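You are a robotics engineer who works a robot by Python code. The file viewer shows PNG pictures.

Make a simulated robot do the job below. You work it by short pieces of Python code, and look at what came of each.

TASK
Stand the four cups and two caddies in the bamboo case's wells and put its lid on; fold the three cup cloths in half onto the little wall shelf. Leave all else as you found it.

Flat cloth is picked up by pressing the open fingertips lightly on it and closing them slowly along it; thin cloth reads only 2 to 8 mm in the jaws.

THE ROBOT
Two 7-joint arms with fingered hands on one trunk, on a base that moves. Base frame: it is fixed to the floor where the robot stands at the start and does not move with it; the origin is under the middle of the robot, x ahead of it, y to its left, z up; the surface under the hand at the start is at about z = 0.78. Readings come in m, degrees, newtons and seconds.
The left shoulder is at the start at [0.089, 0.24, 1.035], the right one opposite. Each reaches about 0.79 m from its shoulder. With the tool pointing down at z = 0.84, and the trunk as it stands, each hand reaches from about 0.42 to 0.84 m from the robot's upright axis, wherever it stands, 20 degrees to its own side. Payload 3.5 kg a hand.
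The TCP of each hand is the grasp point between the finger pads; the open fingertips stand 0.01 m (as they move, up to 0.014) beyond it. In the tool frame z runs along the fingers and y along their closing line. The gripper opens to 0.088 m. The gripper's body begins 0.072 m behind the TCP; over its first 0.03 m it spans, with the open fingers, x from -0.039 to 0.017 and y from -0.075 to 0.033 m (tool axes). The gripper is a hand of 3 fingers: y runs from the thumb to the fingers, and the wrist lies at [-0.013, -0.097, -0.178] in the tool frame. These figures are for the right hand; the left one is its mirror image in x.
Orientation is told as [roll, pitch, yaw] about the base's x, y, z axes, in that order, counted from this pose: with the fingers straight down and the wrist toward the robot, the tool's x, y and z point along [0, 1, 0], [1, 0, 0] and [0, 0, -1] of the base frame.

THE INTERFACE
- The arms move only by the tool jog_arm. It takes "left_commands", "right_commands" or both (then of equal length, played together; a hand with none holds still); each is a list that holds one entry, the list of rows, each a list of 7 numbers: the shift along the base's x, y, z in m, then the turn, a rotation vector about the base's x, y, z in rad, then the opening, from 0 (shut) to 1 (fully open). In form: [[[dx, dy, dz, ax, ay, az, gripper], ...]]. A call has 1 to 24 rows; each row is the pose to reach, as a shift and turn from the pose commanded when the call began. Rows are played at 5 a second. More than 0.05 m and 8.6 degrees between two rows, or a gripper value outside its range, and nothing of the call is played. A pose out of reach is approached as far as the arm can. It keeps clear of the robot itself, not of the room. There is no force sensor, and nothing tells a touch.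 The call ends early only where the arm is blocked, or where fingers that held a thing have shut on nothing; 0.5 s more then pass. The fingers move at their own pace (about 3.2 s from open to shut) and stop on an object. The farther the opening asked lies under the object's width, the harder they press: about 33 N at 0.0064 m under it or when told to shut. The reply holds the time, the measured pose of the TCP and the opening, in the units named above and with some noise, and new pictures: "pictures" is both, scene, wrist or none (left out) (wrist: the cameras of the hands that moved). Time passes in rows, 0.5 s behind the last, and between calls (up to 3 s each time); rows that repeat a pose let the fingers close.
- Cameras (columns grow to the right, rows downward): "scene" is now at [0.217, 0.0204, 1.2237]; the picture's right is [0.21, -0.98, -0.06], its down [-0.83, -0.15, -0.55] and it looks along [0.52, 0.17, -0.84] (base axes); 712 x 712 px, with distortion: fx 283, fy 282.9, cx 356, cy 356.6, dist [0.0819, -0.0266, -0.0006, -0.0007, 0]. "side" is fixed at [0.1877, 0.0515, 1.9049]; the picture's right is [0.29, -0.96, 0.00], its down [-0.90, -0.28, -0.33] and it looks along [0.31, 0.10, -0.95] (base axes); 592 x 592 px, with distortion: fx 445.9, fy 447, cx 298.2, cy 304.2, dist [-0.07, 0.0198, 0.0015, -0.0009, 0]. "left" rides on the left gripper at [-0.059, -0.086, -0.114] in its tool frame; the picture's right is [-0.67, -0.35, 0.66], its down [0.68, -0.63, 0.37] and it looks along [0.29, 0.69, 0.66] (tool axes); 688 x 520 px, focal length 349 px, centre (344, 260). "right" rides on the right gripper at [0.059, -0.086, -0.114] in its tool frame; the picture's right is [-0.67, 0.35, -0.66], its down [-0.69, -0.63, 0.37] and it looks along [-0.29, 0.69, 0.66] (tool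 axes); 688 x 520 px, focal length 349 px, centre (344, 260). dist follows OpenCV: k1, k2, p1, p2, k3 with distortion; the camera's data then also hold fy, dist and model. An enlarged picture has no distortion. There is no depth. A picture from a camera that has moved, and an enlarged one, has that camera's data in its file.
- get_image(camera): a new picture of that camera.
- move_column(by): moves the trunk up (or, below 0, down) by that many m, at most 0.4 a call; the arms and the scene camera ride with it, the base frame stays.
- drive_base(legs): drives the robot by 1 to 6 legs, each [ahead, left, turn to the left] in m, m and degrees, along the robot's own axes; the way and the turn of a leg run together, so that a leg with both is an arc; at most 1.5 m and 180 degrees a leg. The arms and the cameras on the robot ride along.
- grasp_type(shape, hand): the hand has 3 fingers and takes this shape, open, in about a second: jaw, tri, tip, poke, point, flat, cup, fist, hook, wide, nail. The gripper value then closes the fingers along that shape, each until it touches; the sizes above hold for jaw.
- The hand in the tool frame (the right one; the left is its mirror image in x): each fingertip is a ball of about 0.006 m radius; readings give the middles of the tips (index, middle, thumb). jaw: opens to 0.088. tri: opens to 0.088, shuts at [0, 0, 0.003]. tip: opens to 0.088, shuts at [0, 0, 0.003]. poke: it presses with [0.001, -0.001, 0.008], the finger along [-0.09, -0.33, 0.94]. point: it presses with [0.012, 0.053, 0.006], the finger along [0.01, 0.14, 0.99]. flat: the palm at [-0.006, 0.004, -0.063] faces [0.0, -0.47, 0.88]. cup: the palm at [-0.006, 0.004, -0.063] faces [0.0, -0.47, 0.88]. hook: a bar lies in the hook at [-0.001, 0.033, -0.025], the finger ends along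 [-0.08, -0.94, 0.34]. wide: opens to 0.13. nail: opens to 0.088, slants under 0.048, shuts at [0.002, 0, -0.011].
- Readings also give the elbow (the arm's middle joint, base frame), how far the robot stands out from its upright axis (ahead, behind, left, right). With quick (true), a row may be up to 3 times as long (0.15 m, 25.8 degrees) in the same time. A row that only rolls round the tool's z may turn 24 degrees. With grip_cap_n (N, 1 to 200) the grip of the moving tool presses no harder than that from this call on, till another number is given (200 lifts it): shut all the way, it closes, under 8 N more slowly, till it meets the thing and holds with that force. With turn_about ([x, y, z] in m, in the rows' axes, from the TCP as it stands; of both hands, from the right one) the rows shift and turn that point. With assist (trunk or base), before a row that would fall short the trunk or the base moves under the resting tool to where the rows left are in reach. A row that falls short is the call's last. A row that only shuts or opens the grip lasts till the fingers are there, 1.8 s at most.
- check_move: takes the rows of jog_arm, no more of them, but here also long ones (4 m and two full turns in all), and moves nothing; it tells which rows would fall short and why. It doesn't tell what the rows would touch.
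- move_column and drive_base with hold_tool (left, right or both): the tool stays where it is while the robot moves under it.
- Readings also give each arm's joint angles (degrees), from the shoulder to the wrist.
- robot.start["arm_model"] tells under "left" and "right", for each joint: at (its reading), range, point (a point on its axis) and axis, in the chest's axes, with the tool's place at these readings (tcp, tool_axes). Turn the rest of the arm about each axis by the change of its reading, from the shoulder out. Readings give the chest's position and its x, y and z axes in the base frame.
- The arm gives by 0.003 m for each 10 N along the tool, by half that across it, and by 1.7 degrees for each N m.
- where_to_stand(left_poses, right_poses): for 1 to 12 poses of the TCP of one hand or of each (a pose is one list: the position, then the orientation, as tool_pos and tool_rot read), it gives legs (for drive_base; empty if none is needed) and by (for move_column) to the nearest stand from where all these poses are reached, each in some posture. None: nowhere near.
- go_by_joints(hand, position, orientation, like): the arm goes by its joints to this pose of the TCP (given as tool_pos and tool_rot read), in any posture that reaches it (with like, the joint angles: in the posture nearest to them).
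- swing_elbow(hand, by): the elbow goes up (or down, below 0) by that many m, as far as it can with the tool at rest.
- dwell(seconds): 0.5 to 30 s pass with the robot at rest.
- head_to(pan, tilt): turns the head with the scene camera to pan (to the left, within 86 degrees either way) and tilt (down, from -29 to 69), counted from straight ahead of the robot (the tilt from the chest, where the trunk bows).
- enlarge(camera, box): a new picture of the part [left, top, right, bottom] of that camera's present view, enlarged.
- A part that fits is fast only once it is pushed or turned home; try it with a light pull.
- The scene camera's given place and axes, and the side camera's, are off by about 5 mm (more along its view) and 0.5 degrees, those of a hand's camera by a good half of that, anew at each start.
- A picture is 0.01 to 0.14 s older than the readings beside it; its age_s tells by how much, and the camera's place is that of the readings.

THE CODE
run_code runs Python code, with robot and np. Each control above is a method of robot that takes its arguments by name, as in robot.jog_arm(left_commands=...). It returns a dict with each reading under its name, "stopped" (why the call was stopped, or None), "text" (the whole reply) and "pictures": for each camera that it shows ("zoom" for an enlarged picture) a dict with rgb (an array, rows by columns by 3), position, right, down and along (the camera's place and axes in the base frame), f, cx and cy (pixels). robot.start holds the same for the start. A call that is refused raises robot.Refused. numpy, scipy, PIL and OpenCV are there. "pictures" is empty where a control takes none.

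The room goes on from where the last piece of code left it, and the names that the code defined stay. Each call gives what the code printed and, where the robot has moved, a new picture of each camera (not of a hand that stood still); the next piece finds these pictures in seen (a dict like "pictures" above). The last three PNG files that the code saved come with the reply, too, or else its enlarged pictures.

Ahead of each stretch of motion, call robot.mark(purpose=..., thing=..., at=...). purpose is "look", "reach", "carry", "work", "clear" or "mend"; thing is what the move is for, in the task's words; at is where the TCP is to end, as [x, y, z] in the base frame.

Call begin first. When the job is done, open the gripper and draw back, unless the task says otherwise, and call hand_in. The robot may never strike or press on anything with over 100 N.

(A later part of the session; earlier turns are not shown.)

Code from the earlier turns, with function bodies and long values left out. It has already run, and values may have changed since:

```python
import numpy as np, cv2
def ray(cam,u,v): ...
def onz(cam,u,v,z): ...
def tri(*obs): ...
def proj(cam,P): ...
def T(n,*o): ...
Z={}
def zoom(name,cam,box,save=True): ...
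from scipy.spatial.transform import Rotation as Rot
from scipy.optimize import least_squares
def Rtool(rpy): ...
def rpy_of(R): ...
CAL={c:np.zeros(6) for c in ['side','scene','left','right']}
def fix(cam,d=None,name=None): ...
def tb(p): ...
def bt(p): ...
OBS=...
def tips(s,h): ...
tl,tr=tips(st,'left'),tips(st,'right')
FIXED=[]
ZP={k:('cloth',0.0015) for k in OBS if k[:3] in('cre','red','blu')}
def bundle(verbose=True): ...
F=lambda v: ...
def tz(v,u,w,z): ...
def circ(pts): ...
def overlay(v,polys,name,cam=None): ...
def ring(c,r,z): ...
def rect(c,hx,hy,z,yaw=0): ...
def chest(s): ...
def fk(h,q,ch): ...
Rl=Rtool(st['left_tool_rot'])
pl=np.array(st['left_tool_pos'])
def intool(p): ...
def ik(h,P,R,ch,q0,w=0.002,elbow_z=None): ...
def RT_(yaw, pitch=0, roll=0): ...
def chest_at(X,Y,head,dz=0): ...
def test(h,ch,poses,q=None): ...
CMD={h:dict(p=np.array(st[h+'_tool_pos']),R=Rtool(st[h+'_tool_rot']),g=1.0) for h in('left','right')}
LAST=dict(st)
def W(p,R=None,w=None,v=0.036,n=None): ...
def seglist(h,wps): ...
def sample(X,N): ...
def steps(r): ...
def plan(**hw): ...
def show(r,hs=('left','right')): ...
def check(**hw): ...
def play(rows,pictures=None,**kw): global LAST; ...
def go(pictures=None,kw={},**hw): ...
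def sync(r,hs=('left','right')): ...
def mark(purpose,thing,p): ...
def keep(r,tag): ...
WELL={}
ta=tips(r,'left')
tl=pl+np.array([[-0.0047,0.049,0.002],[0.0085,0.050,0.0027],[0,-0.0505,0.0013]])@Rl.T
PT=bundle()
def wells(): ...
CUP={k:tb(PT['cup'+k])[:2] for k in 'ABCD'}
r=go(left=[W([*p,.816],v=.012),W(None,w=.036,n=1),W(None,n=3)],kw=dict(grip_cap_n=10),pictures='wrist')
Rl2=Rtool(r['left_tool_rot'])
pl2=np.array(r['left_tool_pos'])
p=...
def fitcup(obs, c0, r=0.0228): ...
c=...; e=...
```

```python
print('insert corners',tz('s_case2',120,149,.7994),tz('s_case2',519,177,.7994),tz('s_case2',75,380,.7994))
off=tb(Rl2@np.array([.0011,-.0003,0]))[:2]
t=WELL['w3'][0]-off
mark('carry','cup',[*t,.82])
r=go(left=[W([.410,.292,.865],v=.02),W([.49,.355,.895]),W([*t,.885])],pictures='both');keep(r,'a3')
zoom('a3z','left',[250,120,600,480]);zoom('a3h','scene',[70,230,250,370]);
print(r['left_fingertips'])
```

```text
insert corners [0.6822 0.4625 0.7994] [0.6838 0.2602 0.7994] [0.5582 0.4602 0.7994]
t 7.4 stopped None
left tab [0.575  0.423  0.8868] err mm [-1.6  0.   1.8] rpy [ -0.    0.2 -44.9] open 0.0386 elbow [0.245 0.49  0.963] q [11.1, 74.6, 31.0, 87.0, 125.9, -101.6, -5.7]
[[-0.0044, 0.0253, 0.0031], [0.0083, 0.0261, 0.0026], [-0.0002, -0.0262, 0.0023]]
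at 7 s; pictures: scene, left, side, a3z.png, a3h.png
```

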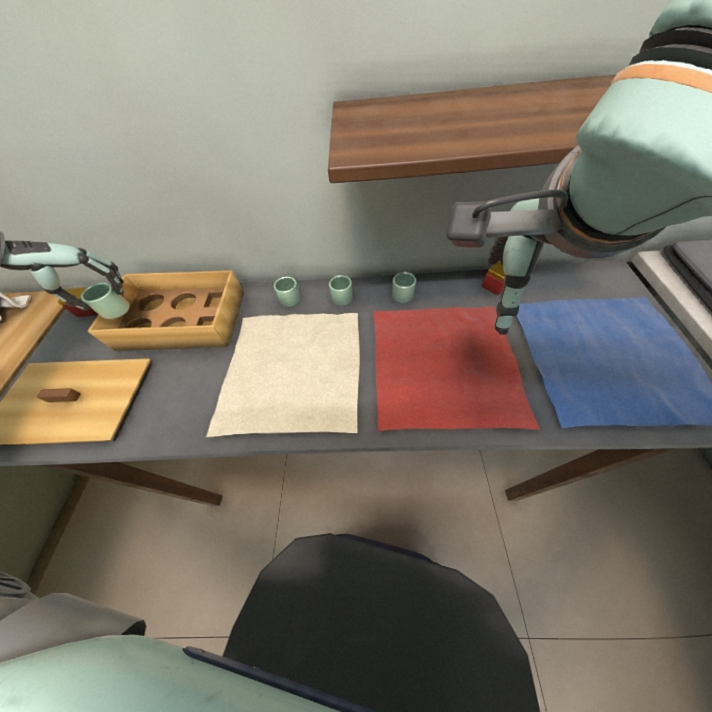

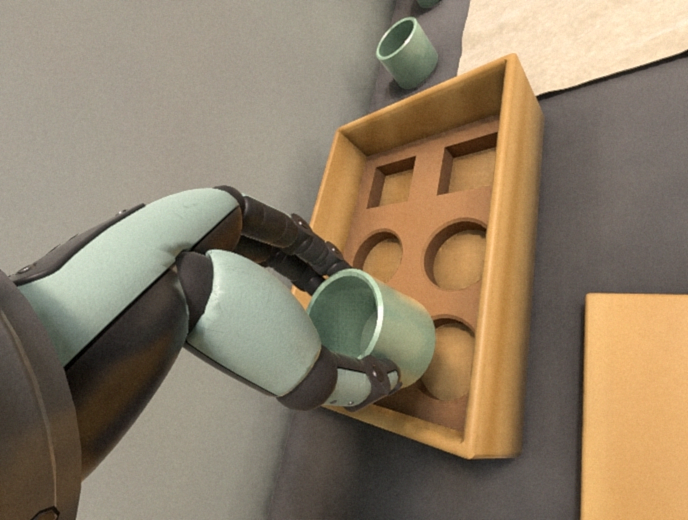

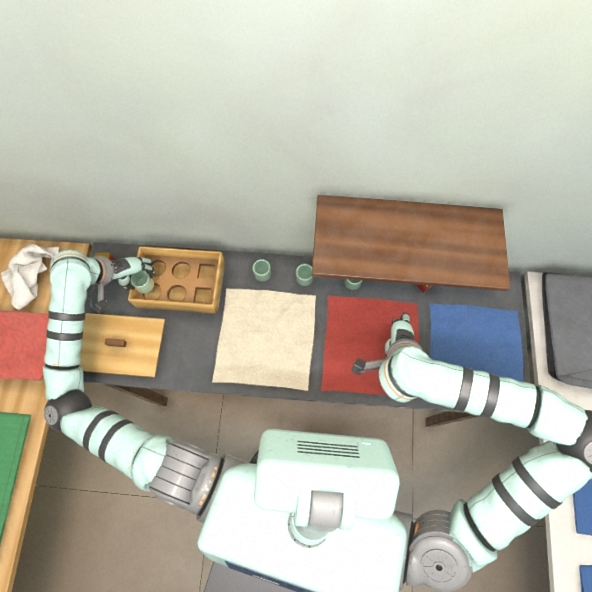

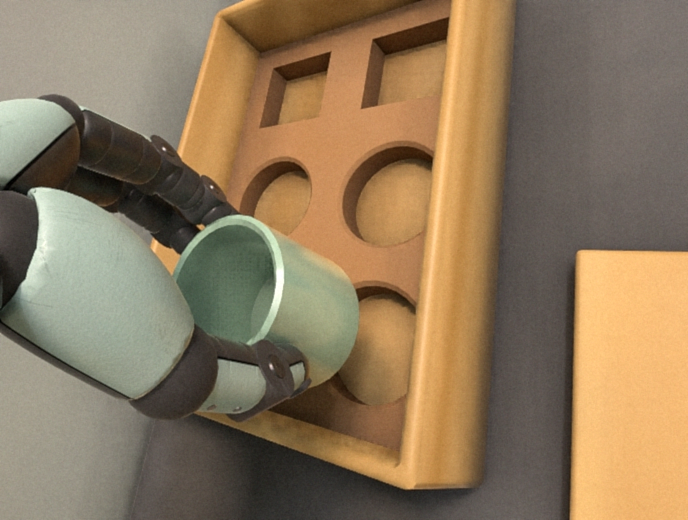

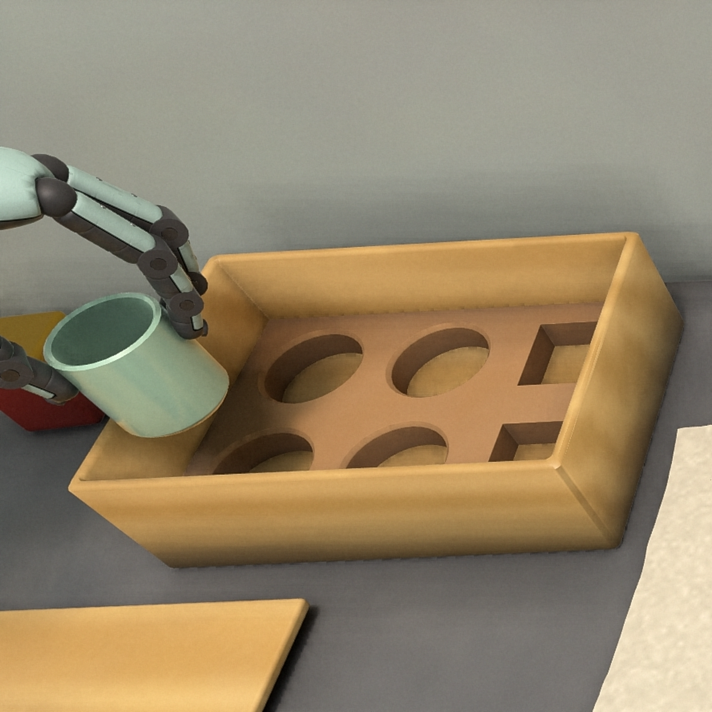

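```python
OBS['w5BL']+=[('a3z',260,127)];OBS['w5BR']+=[('a3z',274,67)];OBS['w6BR']+=[('a3z',373,39)];OBS['w6BL']+=[('a3z',361,108)]
OBS['w5FR']=[('a3z',331,52),('s_case2',490,282)];ZP['w5FR']=('ins',.0003)
OBS['lidBR']+=[('a3z',577,251)];OBS['cupB']+=[('a3_left',396,38)]
PT=bundle(False);print(CAL);wells()
for n in ['w5BL','w5BR','w5FR','w5FL','w6BL','w6BR','cupB','cupC','cupD','lidBR','caseFRb','caseBRin']: print(n,tb(PT[n]),[ (proj(F(v),PT[n])[0]-[u,w]).round(1).tolist() for v,u,w in OBS[n]])
zi=PT['w5BL'][2]
print('w4 hand',circ([tz('a3z',*p,zi-.0012) for p in [(343,205),(385,247),(410,146),(360,165),(415,238)]]))
print('w3 hand',circ([tz('a3z',*p,zi-.0012) for p in [(375,406),(345,387),(402,398),(380,285),(410,300)]]))
Rl2=Rtool(r['left_tool_rot']);pl2=np.array(r['left_tool_pos'])
c,e=fitcup([('a3z',238,215),('a3z',272,232),('a3z',284,280),('a3z',268,330),('a3z',195,236),('a3z',177,270),('a3h',44,350),('a3h',75,372),('a3h',130,292),('a3h',160,312),('a3h',130,355),('a3h',75,308)],[.576,.424,.895]);print(c,e,(bt(c)-pl2)@Rl2)
overlay('a3z',[ring(c,.0228,c[2]),ring(c,.0228,c[2]-.0445)]+[ring(WELL[k][0],.025,zi-.0012) for k in WELL],'a3z.png')
overlay('a3h',[ring(c,.0228,c[2]),ring(c,.0228,c[2]-.0445)]+[ring(WELL[k][0],.025,zi-.0012) for k in WELL],'a3h.png')
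```

```text
{'side': array([ 0.0001, -0.0005,  0.0068, -0.0009,  0.0013, -0.0085]), 'scene': array([ 0.0035,  0.0026, -0.0049, -0.0008, -0.0035, -0.0046]), 'left': array([-0.0001,  0.0011, -0.0005, -0.0001,  0.0047, -0.001 ]), 'right': array([-0.0016, -0.0009, -0.0004, -0.0007,  0.0002,  0.0001])}
w1 (array([0.6456, 0.4242]), np.float64(0.02485498912117641))
w2 (array([0.6459, 0.357 ]), np.float64(0.025015173305434037))
w3 (array([0.5768, 0.4236]), np.float64(0.025300171927451622))
w4 (array([0.5778, 0.3566]), np.float64(0.025300625914018358))
w5BL [0.6664 0.3093 0.8015] [[1.2, 1.1], [-0.9, -0.1], [0.1, 0.1], [-0.4, 1.2]]
w5BR [0.6667 0.2661 0.8014] [[0.3, 1.2], [-1.0, -0.4], [-0.4, 0.2]]
w5FR [0.625  0.266  0.8014] [[0.2, -1.0], [-0.7, -0.5]]
w5FL [0.6242 0.3089 0.8014] [[0.8, 0.3], [0.3, 1.1], [-0.3, -2.0]]
w6BL [0.599  0.3088 0.8015] [[-0.5, -0.6], [-0.4, 0.9], [1.1, -0.1], [0.3, 1.0]]
w6BR [0.5994 0.266  0.8015] [[-0.0, -0.1], [0.6, 0.2], [-0.4, 0.1]]
cupB [0.6594 0.138  0.8227] [[-0.4, 0.2], [-0.2, 0.1], [0.3, -0.7], [-0.2, 0.8]]
cupC [0.6554 0.0242 0.8227] [[0.5, 0.7], [-1.0, 1.1], [0.7, 1.1], [0.6, 0.2], [-2.7, -0.0]]
cupD [ 0.6551 -0.1064  0.8226] [[0.6, 0.7], [-0.0, -0.5]]
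lidBR [0.5071 0.3784 0.7904] [[1.1, 0.2], [-2.2, -0.7], [0.2, -0.3], [0.2, 0.2], [0.5, -0.0], [-2.1, 1.1], [1.5, 0.4]]
caseFRb [0.5384 0.246  0.7782] [[0.1, -1.1], [-0.6, -0.5], [2.0, 0.3]]
caseBRin [0.6851 0.2516 0.8373] [[-0.6, -0.2], [0.7, 0.4]]
w4 hand (array([0.5767, 0.3567]), np.float64(0.02467475676213737))
w3 hand (array([0.5744, 0.4229]), np.float64(0.02350915583190932))
[0.5764 0.424  0.8938] [-0.  -0.6 -1.1 -1.2  1.  -0.3  0.3  1.2 -0.8 -0.7  1.9  1.1] [ 0.0017  0.0002 -0.007 ]
at 7 s; pictures: a3z.png, a3h.png
```

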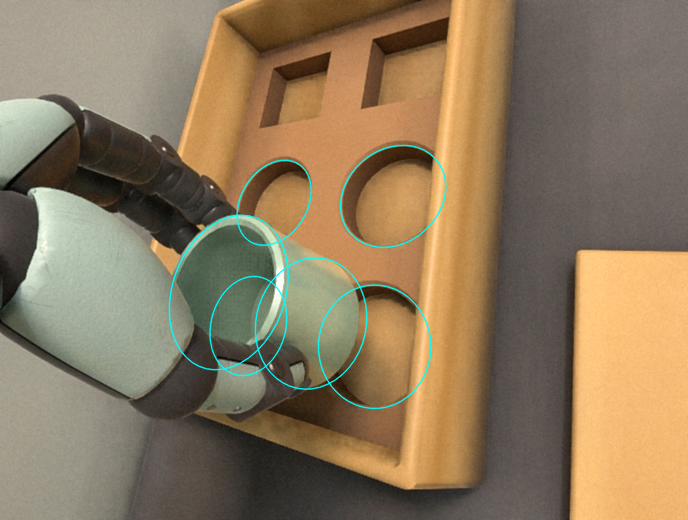

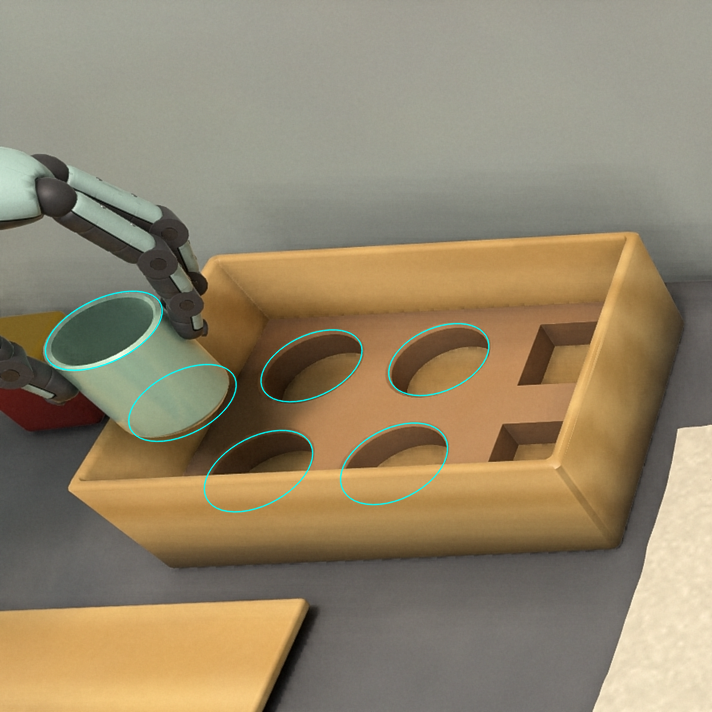

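```python
CMD['left']['p']=CMD['left']['p']+bt([-.0015,0,.0018])
WL={'w1':[.6448,.4242],'w2':[.6450,.3568],'w3':[.5770,.4238],'w4':[.5773,.3566],'w5':[.6454,.2876],'w6':[.578,.2874]}
t=np.array(WL['w3'])-[.0008,.0009]
r=go(left=[W([*t,.845],v=.02),W([*t,.824],v=.007)],pictures='wrist');keep(r,'a4')
zoom('a4h','scene',[70,230,250,370]);
e=tb(np.array(r['left_tool_pos'])-CMD['left']['p'])
```

```text
t 8.8 stopped None
left tab [0.5759 0.4222 0.8236] err mm [-0.3 -0.7 -0.4] rpy [  0.1   0.1 -44.9] open 0.0386 elbow [0.239 0.478 0.921] q [11.3, 66.4, 28.8, 87.1, 117.9, -98.4, -11.1]
at 9 s; pictures: scene, left, side, a4h.png
```

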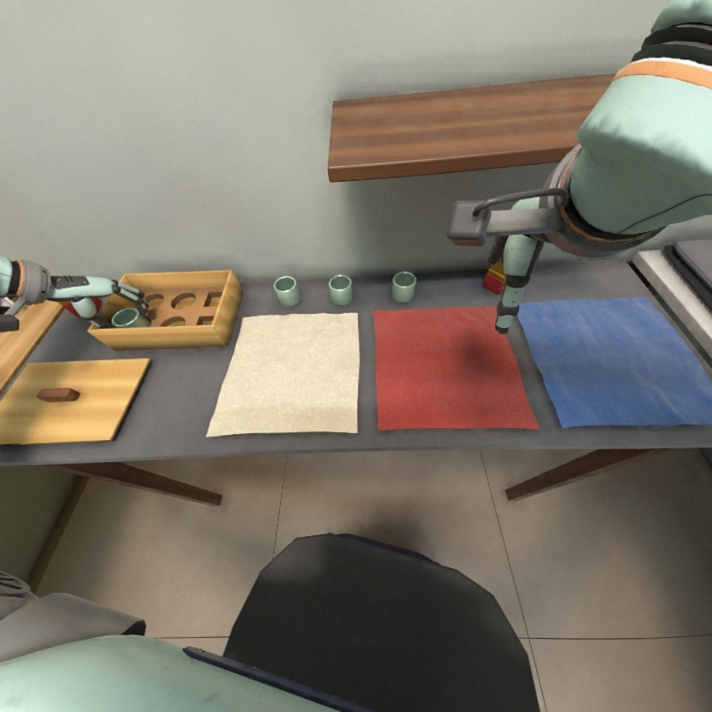

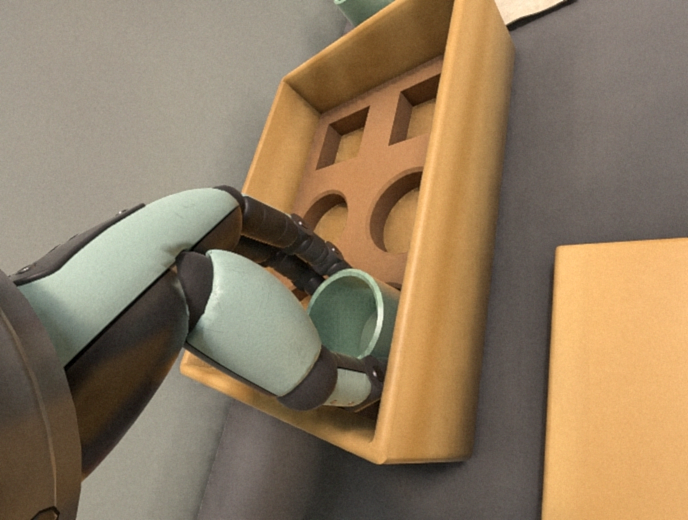

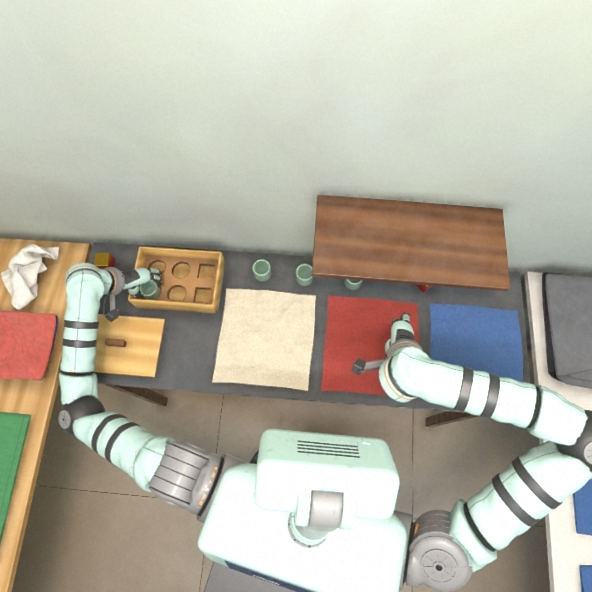

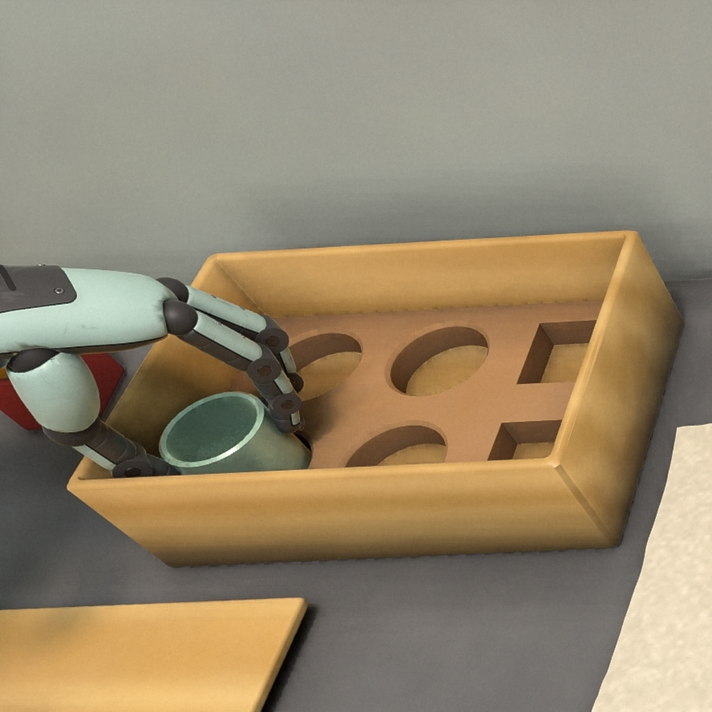

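```python
CUP={k:tb(PT['cup'+k])[:2] for k in 'ABCD'}
mark('clear','cup',[*t,.856])
go(left=[W(None,w=.049,n=1)])
p=CUP['B']-[.0008,.0009]
mark('reach','cup',[*p,.820])
r=go(left=[W([*t,.852],v=.015),W([.60,.36,.868],w=.058),W([.65,.18,.866],w=.064),W([*p,.846],v=.02)],pictures='wrist');keep(r,'b1')
zoom('b1z','left',[220,150,520,450]);overlay('b1z',[ring(CUP['B'],.0228,.824),ring(CUP['B'],.0228,.781)],'b1z.png')
zoom('b1s','side',[124,228,232,336]);
```

```text
t 10.0 stopped None
left tab [0.5762 0.4229 0.8237] err mm [ 0.  -0.  -0.3] rpy [  0.1   0.2 -44.9] open 0.0481 elbow [0.239 0.478 0.921] q [11.4, 66.4, 28.8, 86.9, 117.9, -98.5, -11.2]
t 13.0 stopped None
left tab [0.6592 0.1362 0.8461] err mm [ 0.5 -0.8  0.1] rpy [ -0.1   0.2 -44.7] open 0.0635 elbow [0.383 0.376 0.922] q [52.9, 56.6, -14.7, 95.8, 94.0, -92.2, 25.8]
at 13 s; pictures: scene, left, side, b1z.png, b1s.png
```

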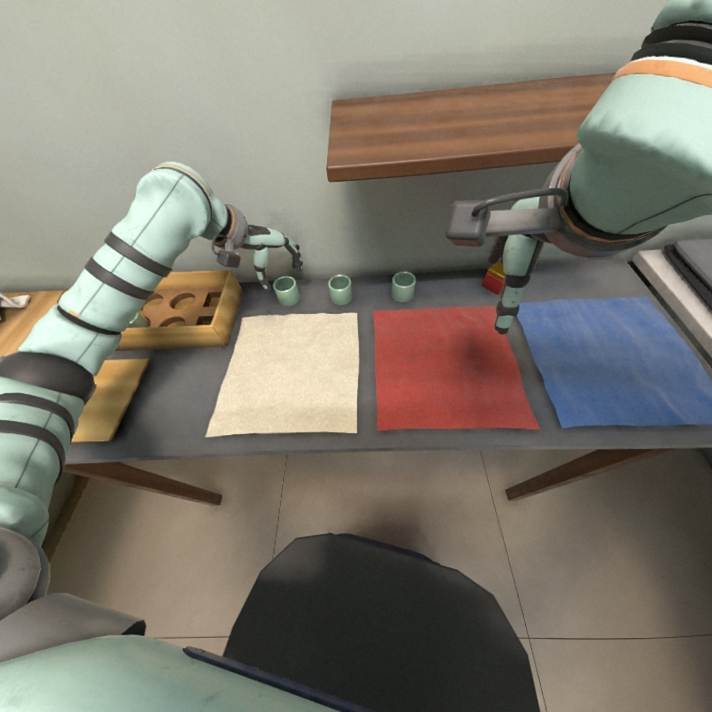

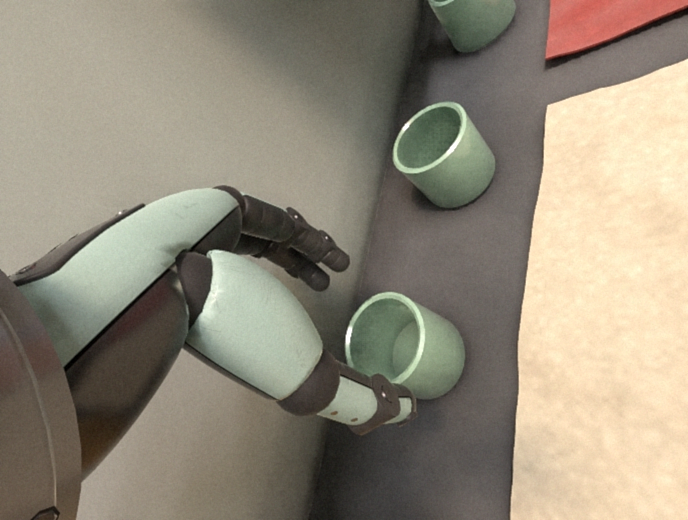

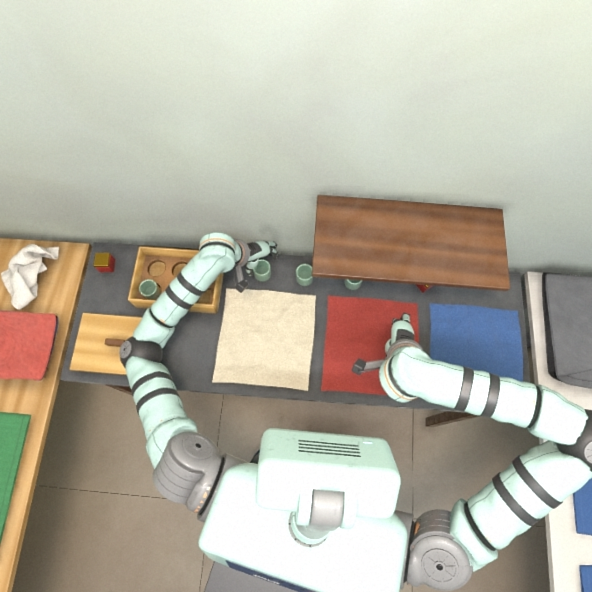

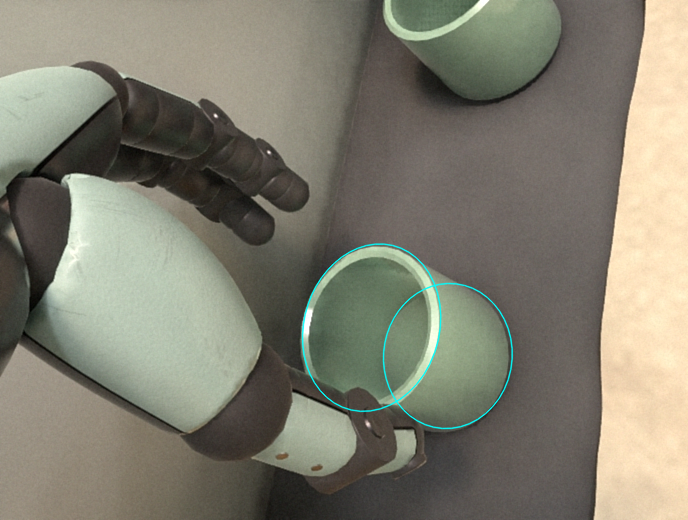

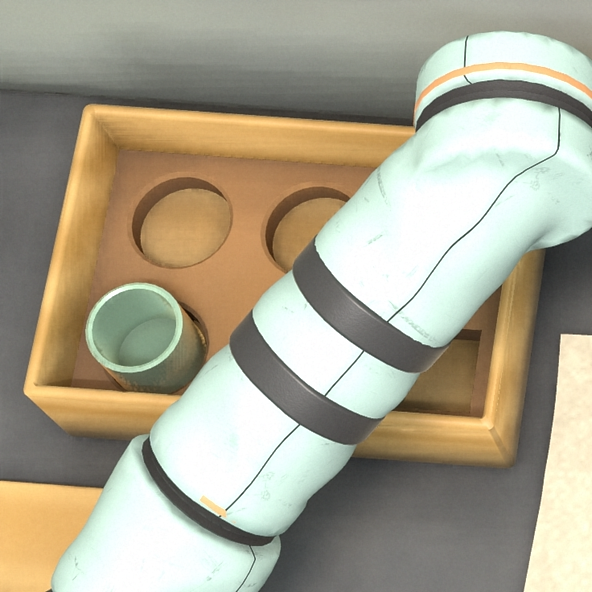

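```python
Z['b1_left']['cam']='left'
OBS['cupC']+=[('b1_left',430,138)];OBS['redBL']+=[('b1_left',545,59)];OBS['creamBR']+=[('b1_left',547,104)]
r=go(left=[W([*p,.820],v=.010),W(None,w=.036,n=1)]);print(r['left_fingertips'])
assert 0.037<r['left_opening']<0.043
t=np.array(WL['w1'])-[.0009,.0008]
mark('carry','cup',[*t,.826])
r=go(left=[W([p[0]-.002,p[1]+.008,.868],v=.02),W([.65,.21,.897]),W([.645,.385,.897],RT_(-48)),W([*t,.872],v=.02),W([*t,.846],v=.014),W([*t,.826],v=.007)],pictures='wrist');keep(r,'b2')
zoom('b2h','scene',[70,230,250,370]);
```

```text
t 15.2 stopped None
left tab [0.6587 0.1367 0.8199] err mm [ 0.1 -0.4 -0.1] rpy [ -0.1   0.2 -44.8] open 0.0386 elbow [0.376 0.374 0.908] q [50.2, 55.0, -14.8, 95.3, 90.8, -89.1, 23.2]
[[-0.0048, 0.0252, 0.0026], [0.0094, 0.0259, 0.0028], [0.0003, -0.026, 0.0024]]
t 19.3 stopped None
left tab [0.6438 0.4226 0.8267] err mm [-0.1 -0.8  0.7] rpy [  0.1  -0.2 -48.1] open 0.0378 elbow [0.31  0.452 0.939] q [32.3, 68.4, 13.9, 66.9, 118.0, -100.4, -20.1]
at 19 s; pictures: scene, left, side, b2h.png
```

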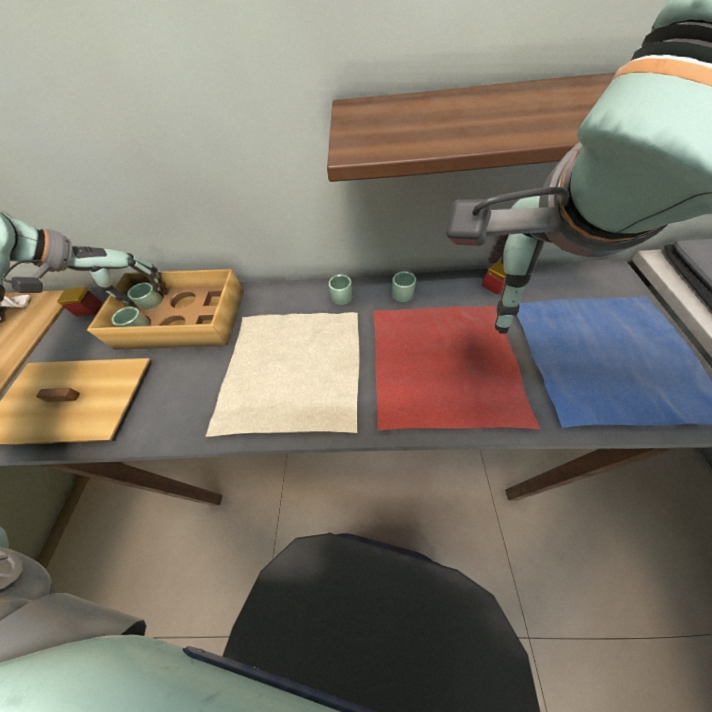

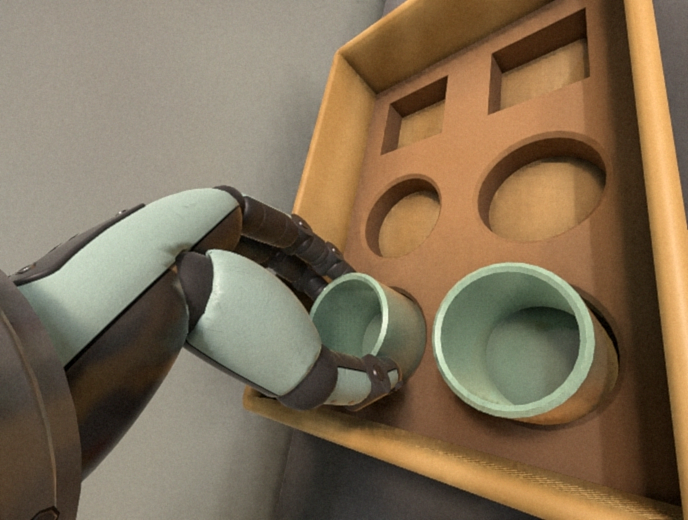

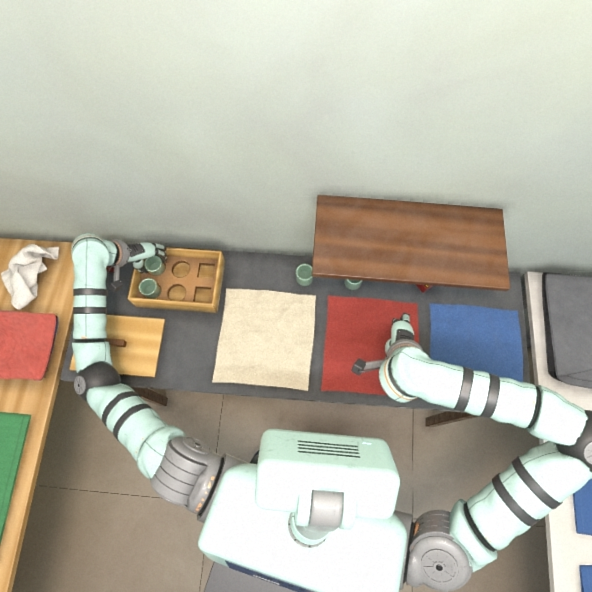

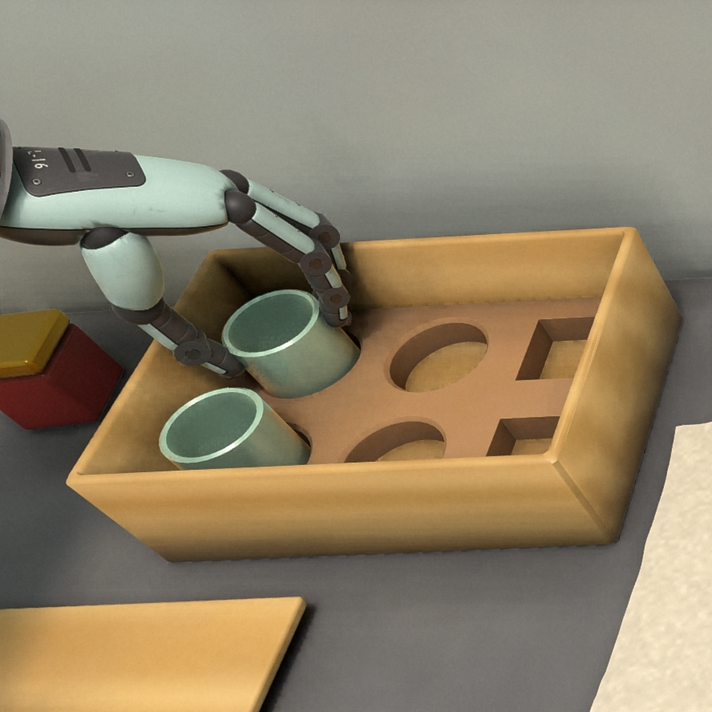

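```python
mark('clear','cup',[*t,.856])
t2=t+[-.002,0]
go(left=[W([*t2,.8265],w=.047,n=2),W(None,n=1)])
p=CUP['C']-[.0008,.0009]
mark('reach','cup',[*p,.820])
r=go(left=[W([*t2,.853],v=.012),W([.64,.37,.868],w=.056),W([.65,.075,.864],RT_(-45),w=.064),W([*p,.846],v=.02)],pictures='wrist');keep(r,'c1')
zoom('c1z','left',[220,50,520,450]);overlay('c1z',[ring(CUP[k],.0228,z) for k in 'CD' for z in (.824,.781)],'c1z.png')
zoom('c1s','side',[124,228,232,336]);
```

```text
t 20.6 stopped None
left tab [0.6422 0.4236 0.8264] err mm [ 0.3  0.2 -0.1] rpy [  0.   0. -48.] open 0.0478 elbow [0.308 0.453 0.94 ] q [31.8, 68.6, 14.1, 67.3, 118.2, -100.4, -19.7]
t 24.7 stopped None
left tab [0.6546 0.022  0.8462] err mm [ 0.1 -1.3  0.2] rpy [ -0.1   0.1 -45.1] open 0.0648 elbow [0.421 0.303 0.918] q [64.0, 45.0, -25.5, 93.9, 84.6, -94.1, 37.9]
at 25 s; pictures: scene, left, side, c1z.png, c1s.png
```

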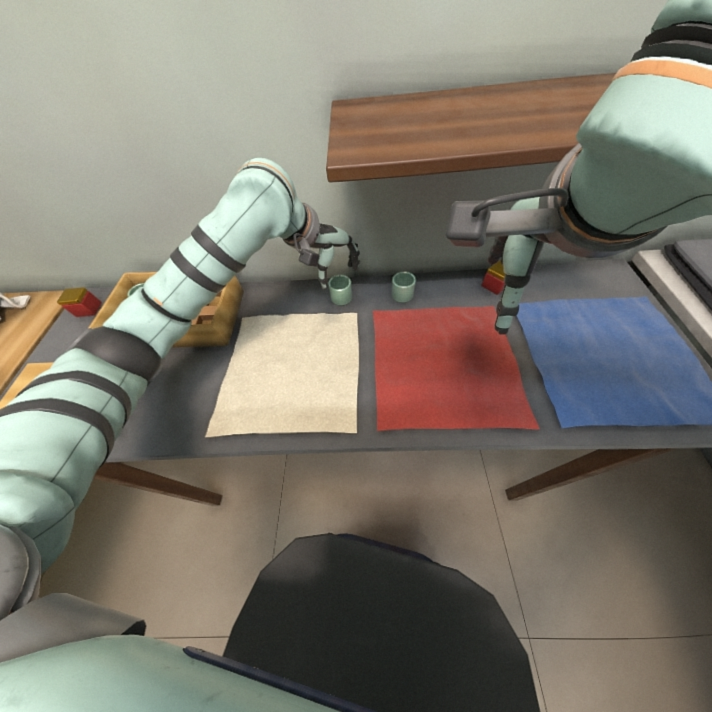

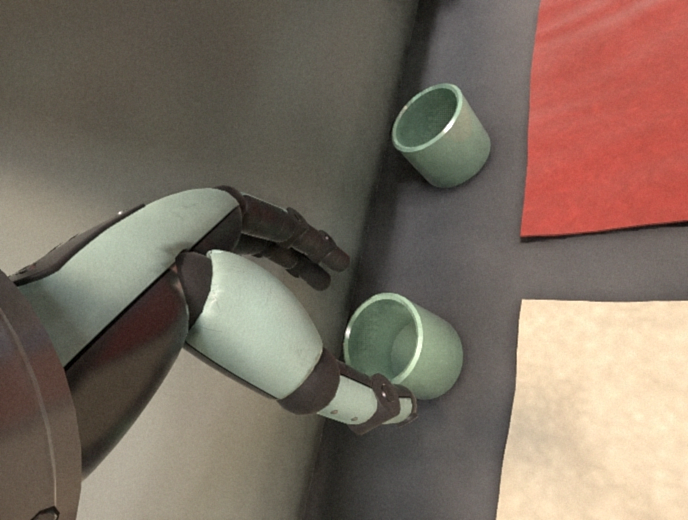

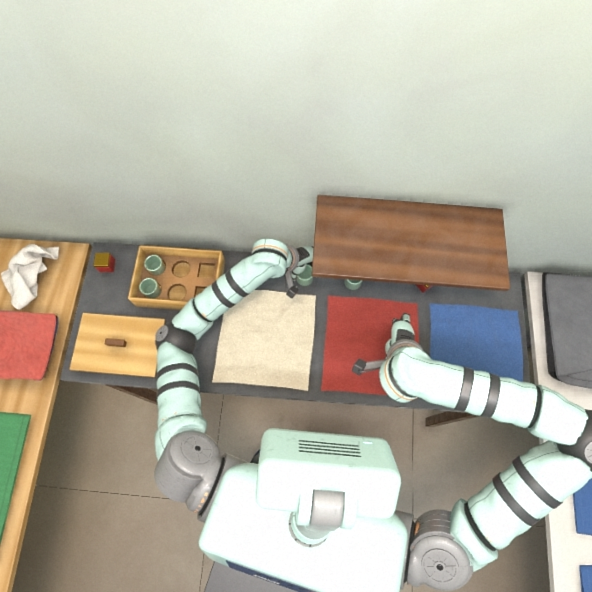

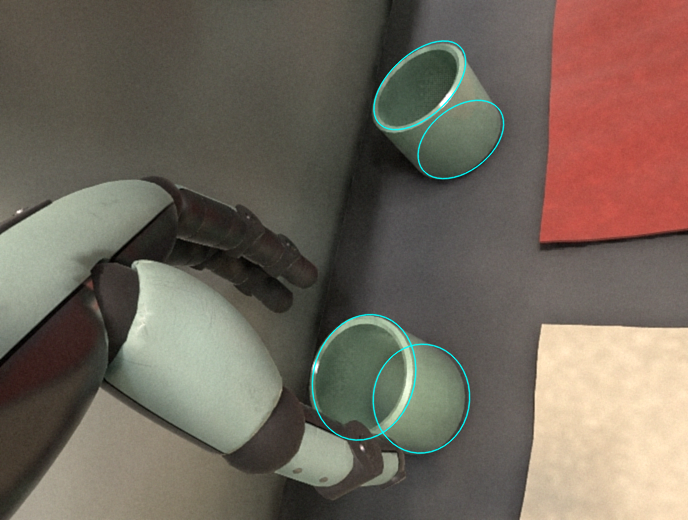

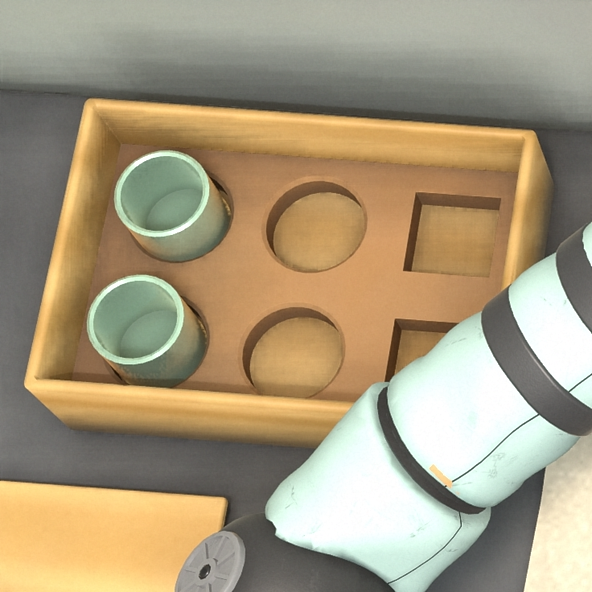

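```python
d=np.mean([tz('c1s',*a,.8014)-tz('s_case2',*b,.8014) for a,b in [((415,192),(414,197)),((502,198),(501,203)),((403,271),(402,276)),((395,319),(394,324))]],axis=0);print(d)
WL={k:np.array(v)+d[:2] for k,v in WL.items()}
r=go(left=[W([p[0],p[1]+.0005,.820],v=.010),W(None,w=.036,n=1)]);print(r['left_fingertips'])
assert 0.036<r['left_opening']<0.043
t=np.array(WL['w4'])-[.0008,.0006]
mark('carry','cup',[*t,.826])
r=go(left=[W([p[0]-.004,p[1]+.02,.862],v=.02),W([.61,.19,.897]),W([.584,.318,.897]),W([*t,.872],v=.02),W([*t,.846],v=.014),W([*t,.826],v=.007)],pictures='wrist');keep(r,'c2')
zoom('c2s','side',[124,228,232,336]);
```

```text
[ 0.0027 -0.0001  0.    ]
t 26.8 stopped None
left tab [0.655  0.023  0.8202] err mm [ 0.4 -0.9  0.2] rpy [ -0.1   0.1 -45.1] open 0.0397 elbow [0.414 0.305 0.904] q [61.2, 44.0, -25.8, 93.3, 81.4, -90.8, 35.4]
[[-0.0046, 0.024, 0.0028], [0.0089, 0.0253, 0.0024], [0.0003, -0.0282, 0.0022]]
t 31.3 stopped None
left tab [0.58   0.3539 0.8291] err mm [ 0.8 -2.   3.1] rpy [ -0.1  -0.2 -44.9] open 0.0397 elbow [0.25  0.468 0.91 ] q [14.8, 64.1, 23.8, 97.5, 112.3, -96.4, -0.1]
at 31 s; pictures: scene, left, side, c2s.png
```

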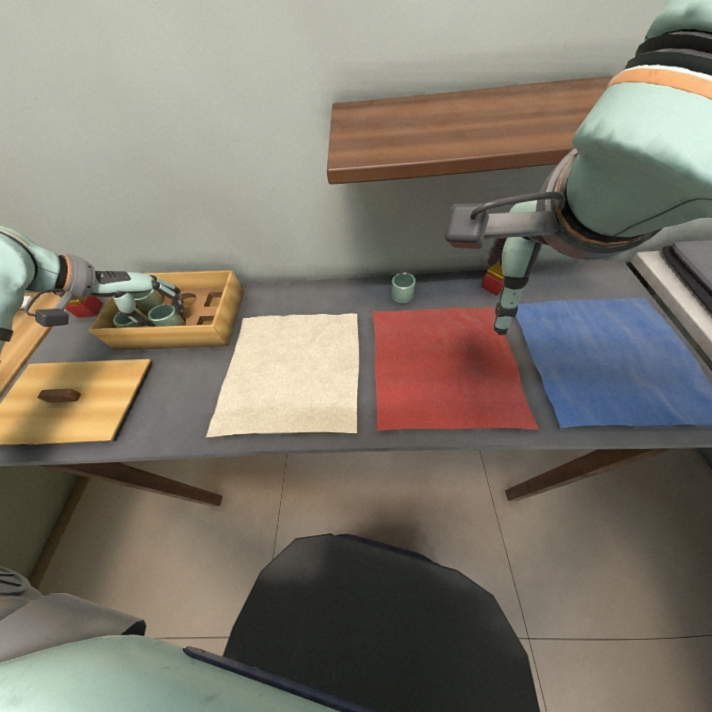

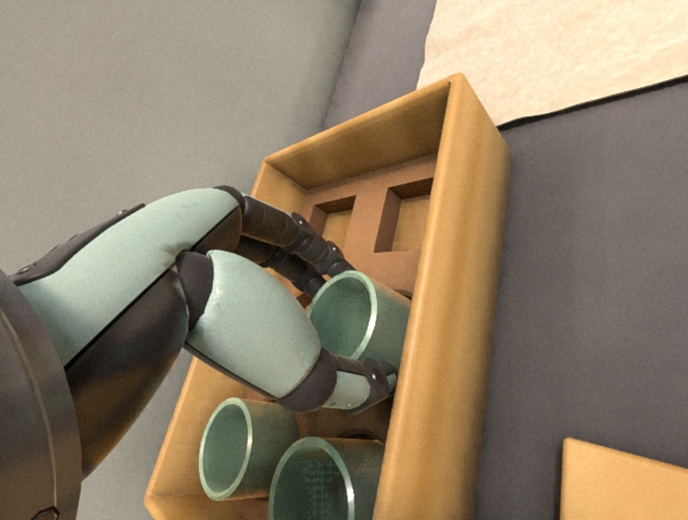

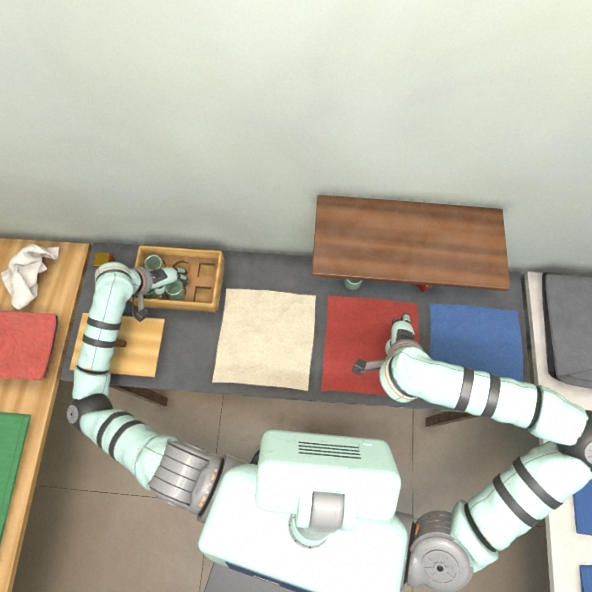

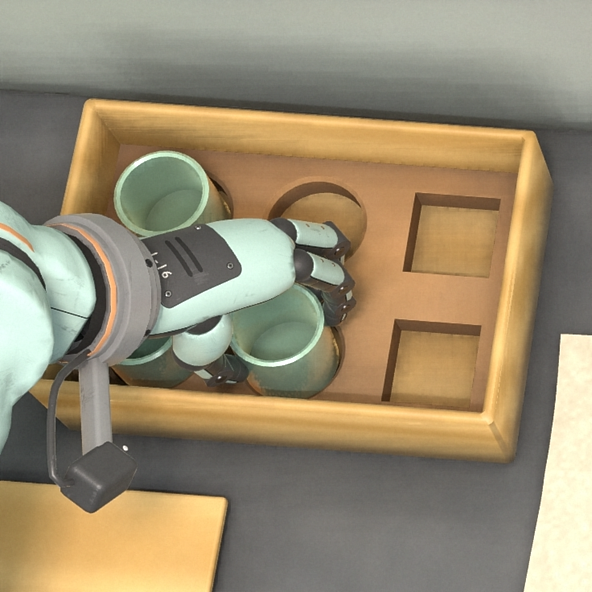

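```python
print(r['left_fingertips'])
zoom('c2h','scene',[105,265,225,365]);zoom('c2z','left',[250,220,470,480]);zoom('c2s2','side',[150,262,204,316])
c,e=fitcup([('c2s',232,335),('c2s',275,366),('c2s',324,318),('c2s',305,356),('c2s',300,286),('c2s',245,357)],[.58,.356,.835]);print(c,e)
for z in(.829,.835,.84): print(z,circ([tz('c2s',*q,z) for q in [(232,335),(275,366),(324,318),(305,356),(300,286),(245,357)]]))
print('cupA',circ([tz('c1s',*q,.83) for q in [(88,325),(137,275),(183,315),(135,364)]]),'cupB',circ([tz('c1s',*q,.83) for q in [(115,197),(165,151),(209,189),(160,235)]]))
```

```text
[[-0.0061, 0.0249, 0.0033], [0.0106, 0.0263, 0.003], [0.0006, -0.027, 0.0021]]
[0.6026 0.3736 0.7783] [ 0.2 -0.4  0.3  0.1 -0.3  0.1]
0.829 (array([0.5842, 0.3571]), np.float64(0.021765798335722748))
0.835 (array([0.5821, 0.3551]), np.float64(0.0216437054687407))
0.84 (array([0.5803, 0.3535]), np.float64(0.02154196141292153))
cupA (array([0.5807, 0.4246]), np.float64(0.02267584658741504)) cupB (array([0.6468, 0.4244]), np.float64(0.022507755191909947))
at 31 s; pictures: c2h.png, c2z.png, c2s2.png
```

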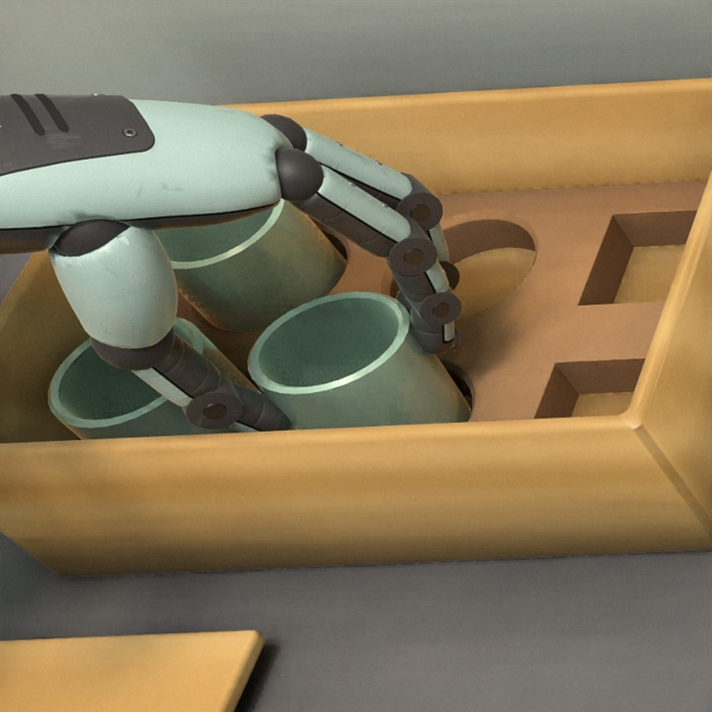

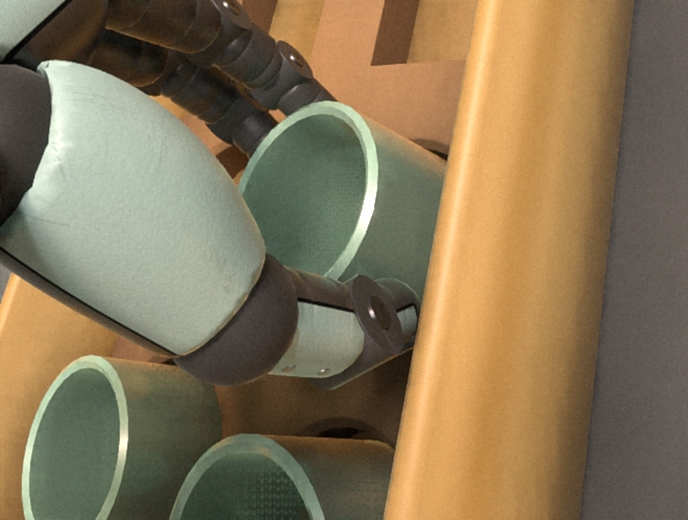

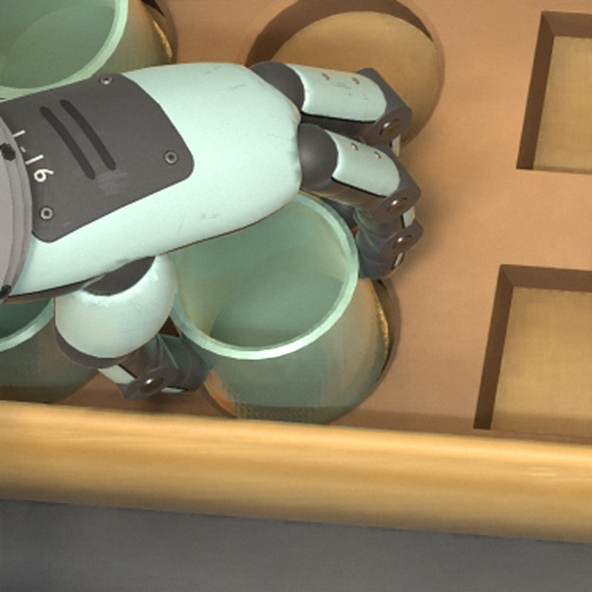

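```python
def fitrim(obs,c0,r=.0228):
    def f(x):
        n=Rot.from_rotvec([x[3],x[4],0]).as_matrix()[:,2];res=[]
        for v,u,w in obs:
            o,d=ray(F(v),u,w);o=tb(o);d=tb(d);q=o+d*((x[:3]-o)@n)/(d@n);res.append((np.linalg.norm(q-x[:3])-r)*1000)
        return res
    s=least_squares(f,[*c0,0,0]);n=Rot.from_rotvec([s.x[3],s.x[4],0]).as_matrix()[:,2]
    return s.x[:3],n,np.round(s.fun,1)
ob=[('c2h',*q) for q in [(248,362),(285,393),(345,383),(409,320),(360,292),(290,307)]]+[('c2z',*q) for q in [(330,101),(365,125),(378,180),(362,245),(340,278),(275,127),(240,185)]]+[('c2s2',*q) for q in [(172,305),(250,359),(320,335),(359,265),(345,220),(305,192),(200,345)]]
c,n,e=fitrim(ob,[.582,.355,.835]);print(c,n,np.degrees(np.arccos(n[2])),e);print('foot',c-n*.045,'well',WL['w4'])
print(LAST['time_s'],tb(LAST['left_tool_pos']),tb(CMD['left']['p']))
```

```text
[0.5823 0.3556 0.837 ] [ 0.0972 -0.0482  0.9941] 6.22838551697891 [-0.3  0.9  0.7  0.2 -1.6  0.4 -0.1 -1.2 -1.  -0.5 -0.4  0.7  0.4 -0.8  0.4 -0.2 -0.2 -0.1 -0.3  0.5]
foot [0.5779 0.3578 0.7922] well [0.58   0.3565]
31.3 [0.58   0.3539 0.8291] [0.5792 0.3559 0.826 ]
at 31 s; pictures: none, as the robot has not moved
```

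```python
mark('mend','cup',[.582,.3535,.823])
r=go(left=[W([.5825,.353,.828],n=2),W([.5825,.353,.823],n=2)])
mark('clear','cup',[.581,.355,.856])
r=go(left=[W([.5812,.3545,.8235],w=.049,n=2),W(None,n=1)],pictures='wrist');keep(r,'c3')
zoom('c3h','scene',[105,265,225,365]);zoom('c3s','side',[150,262,204,316]);
```

```text
t 32.4 stopped None
left tab [0.5825 0.3527 0.8242] err mm [ 0.  -0.3  1.2] rpy [ -0.1  -0.1 -44.8] open 0.0394 elbow [0.252 0.467 0.907] q [15.5, 63.7, 22.8, 97.0, 111.5, -96.0, -0.4]
t 33.6 stopped None
left tab [0.5812 0.3546 0.823 ] err mm [ 0.   0.1 -0.5] rpy [ -0.1   0.  -44.8] open 0.0486 elbow [0.25  0.467 0.907] q [15.0, 63.7, 23.2, 97.1, 111.6, -96.0, -0.6]
at 34 s; pictures: scene, left, side, c3h.png, c3s.png
```

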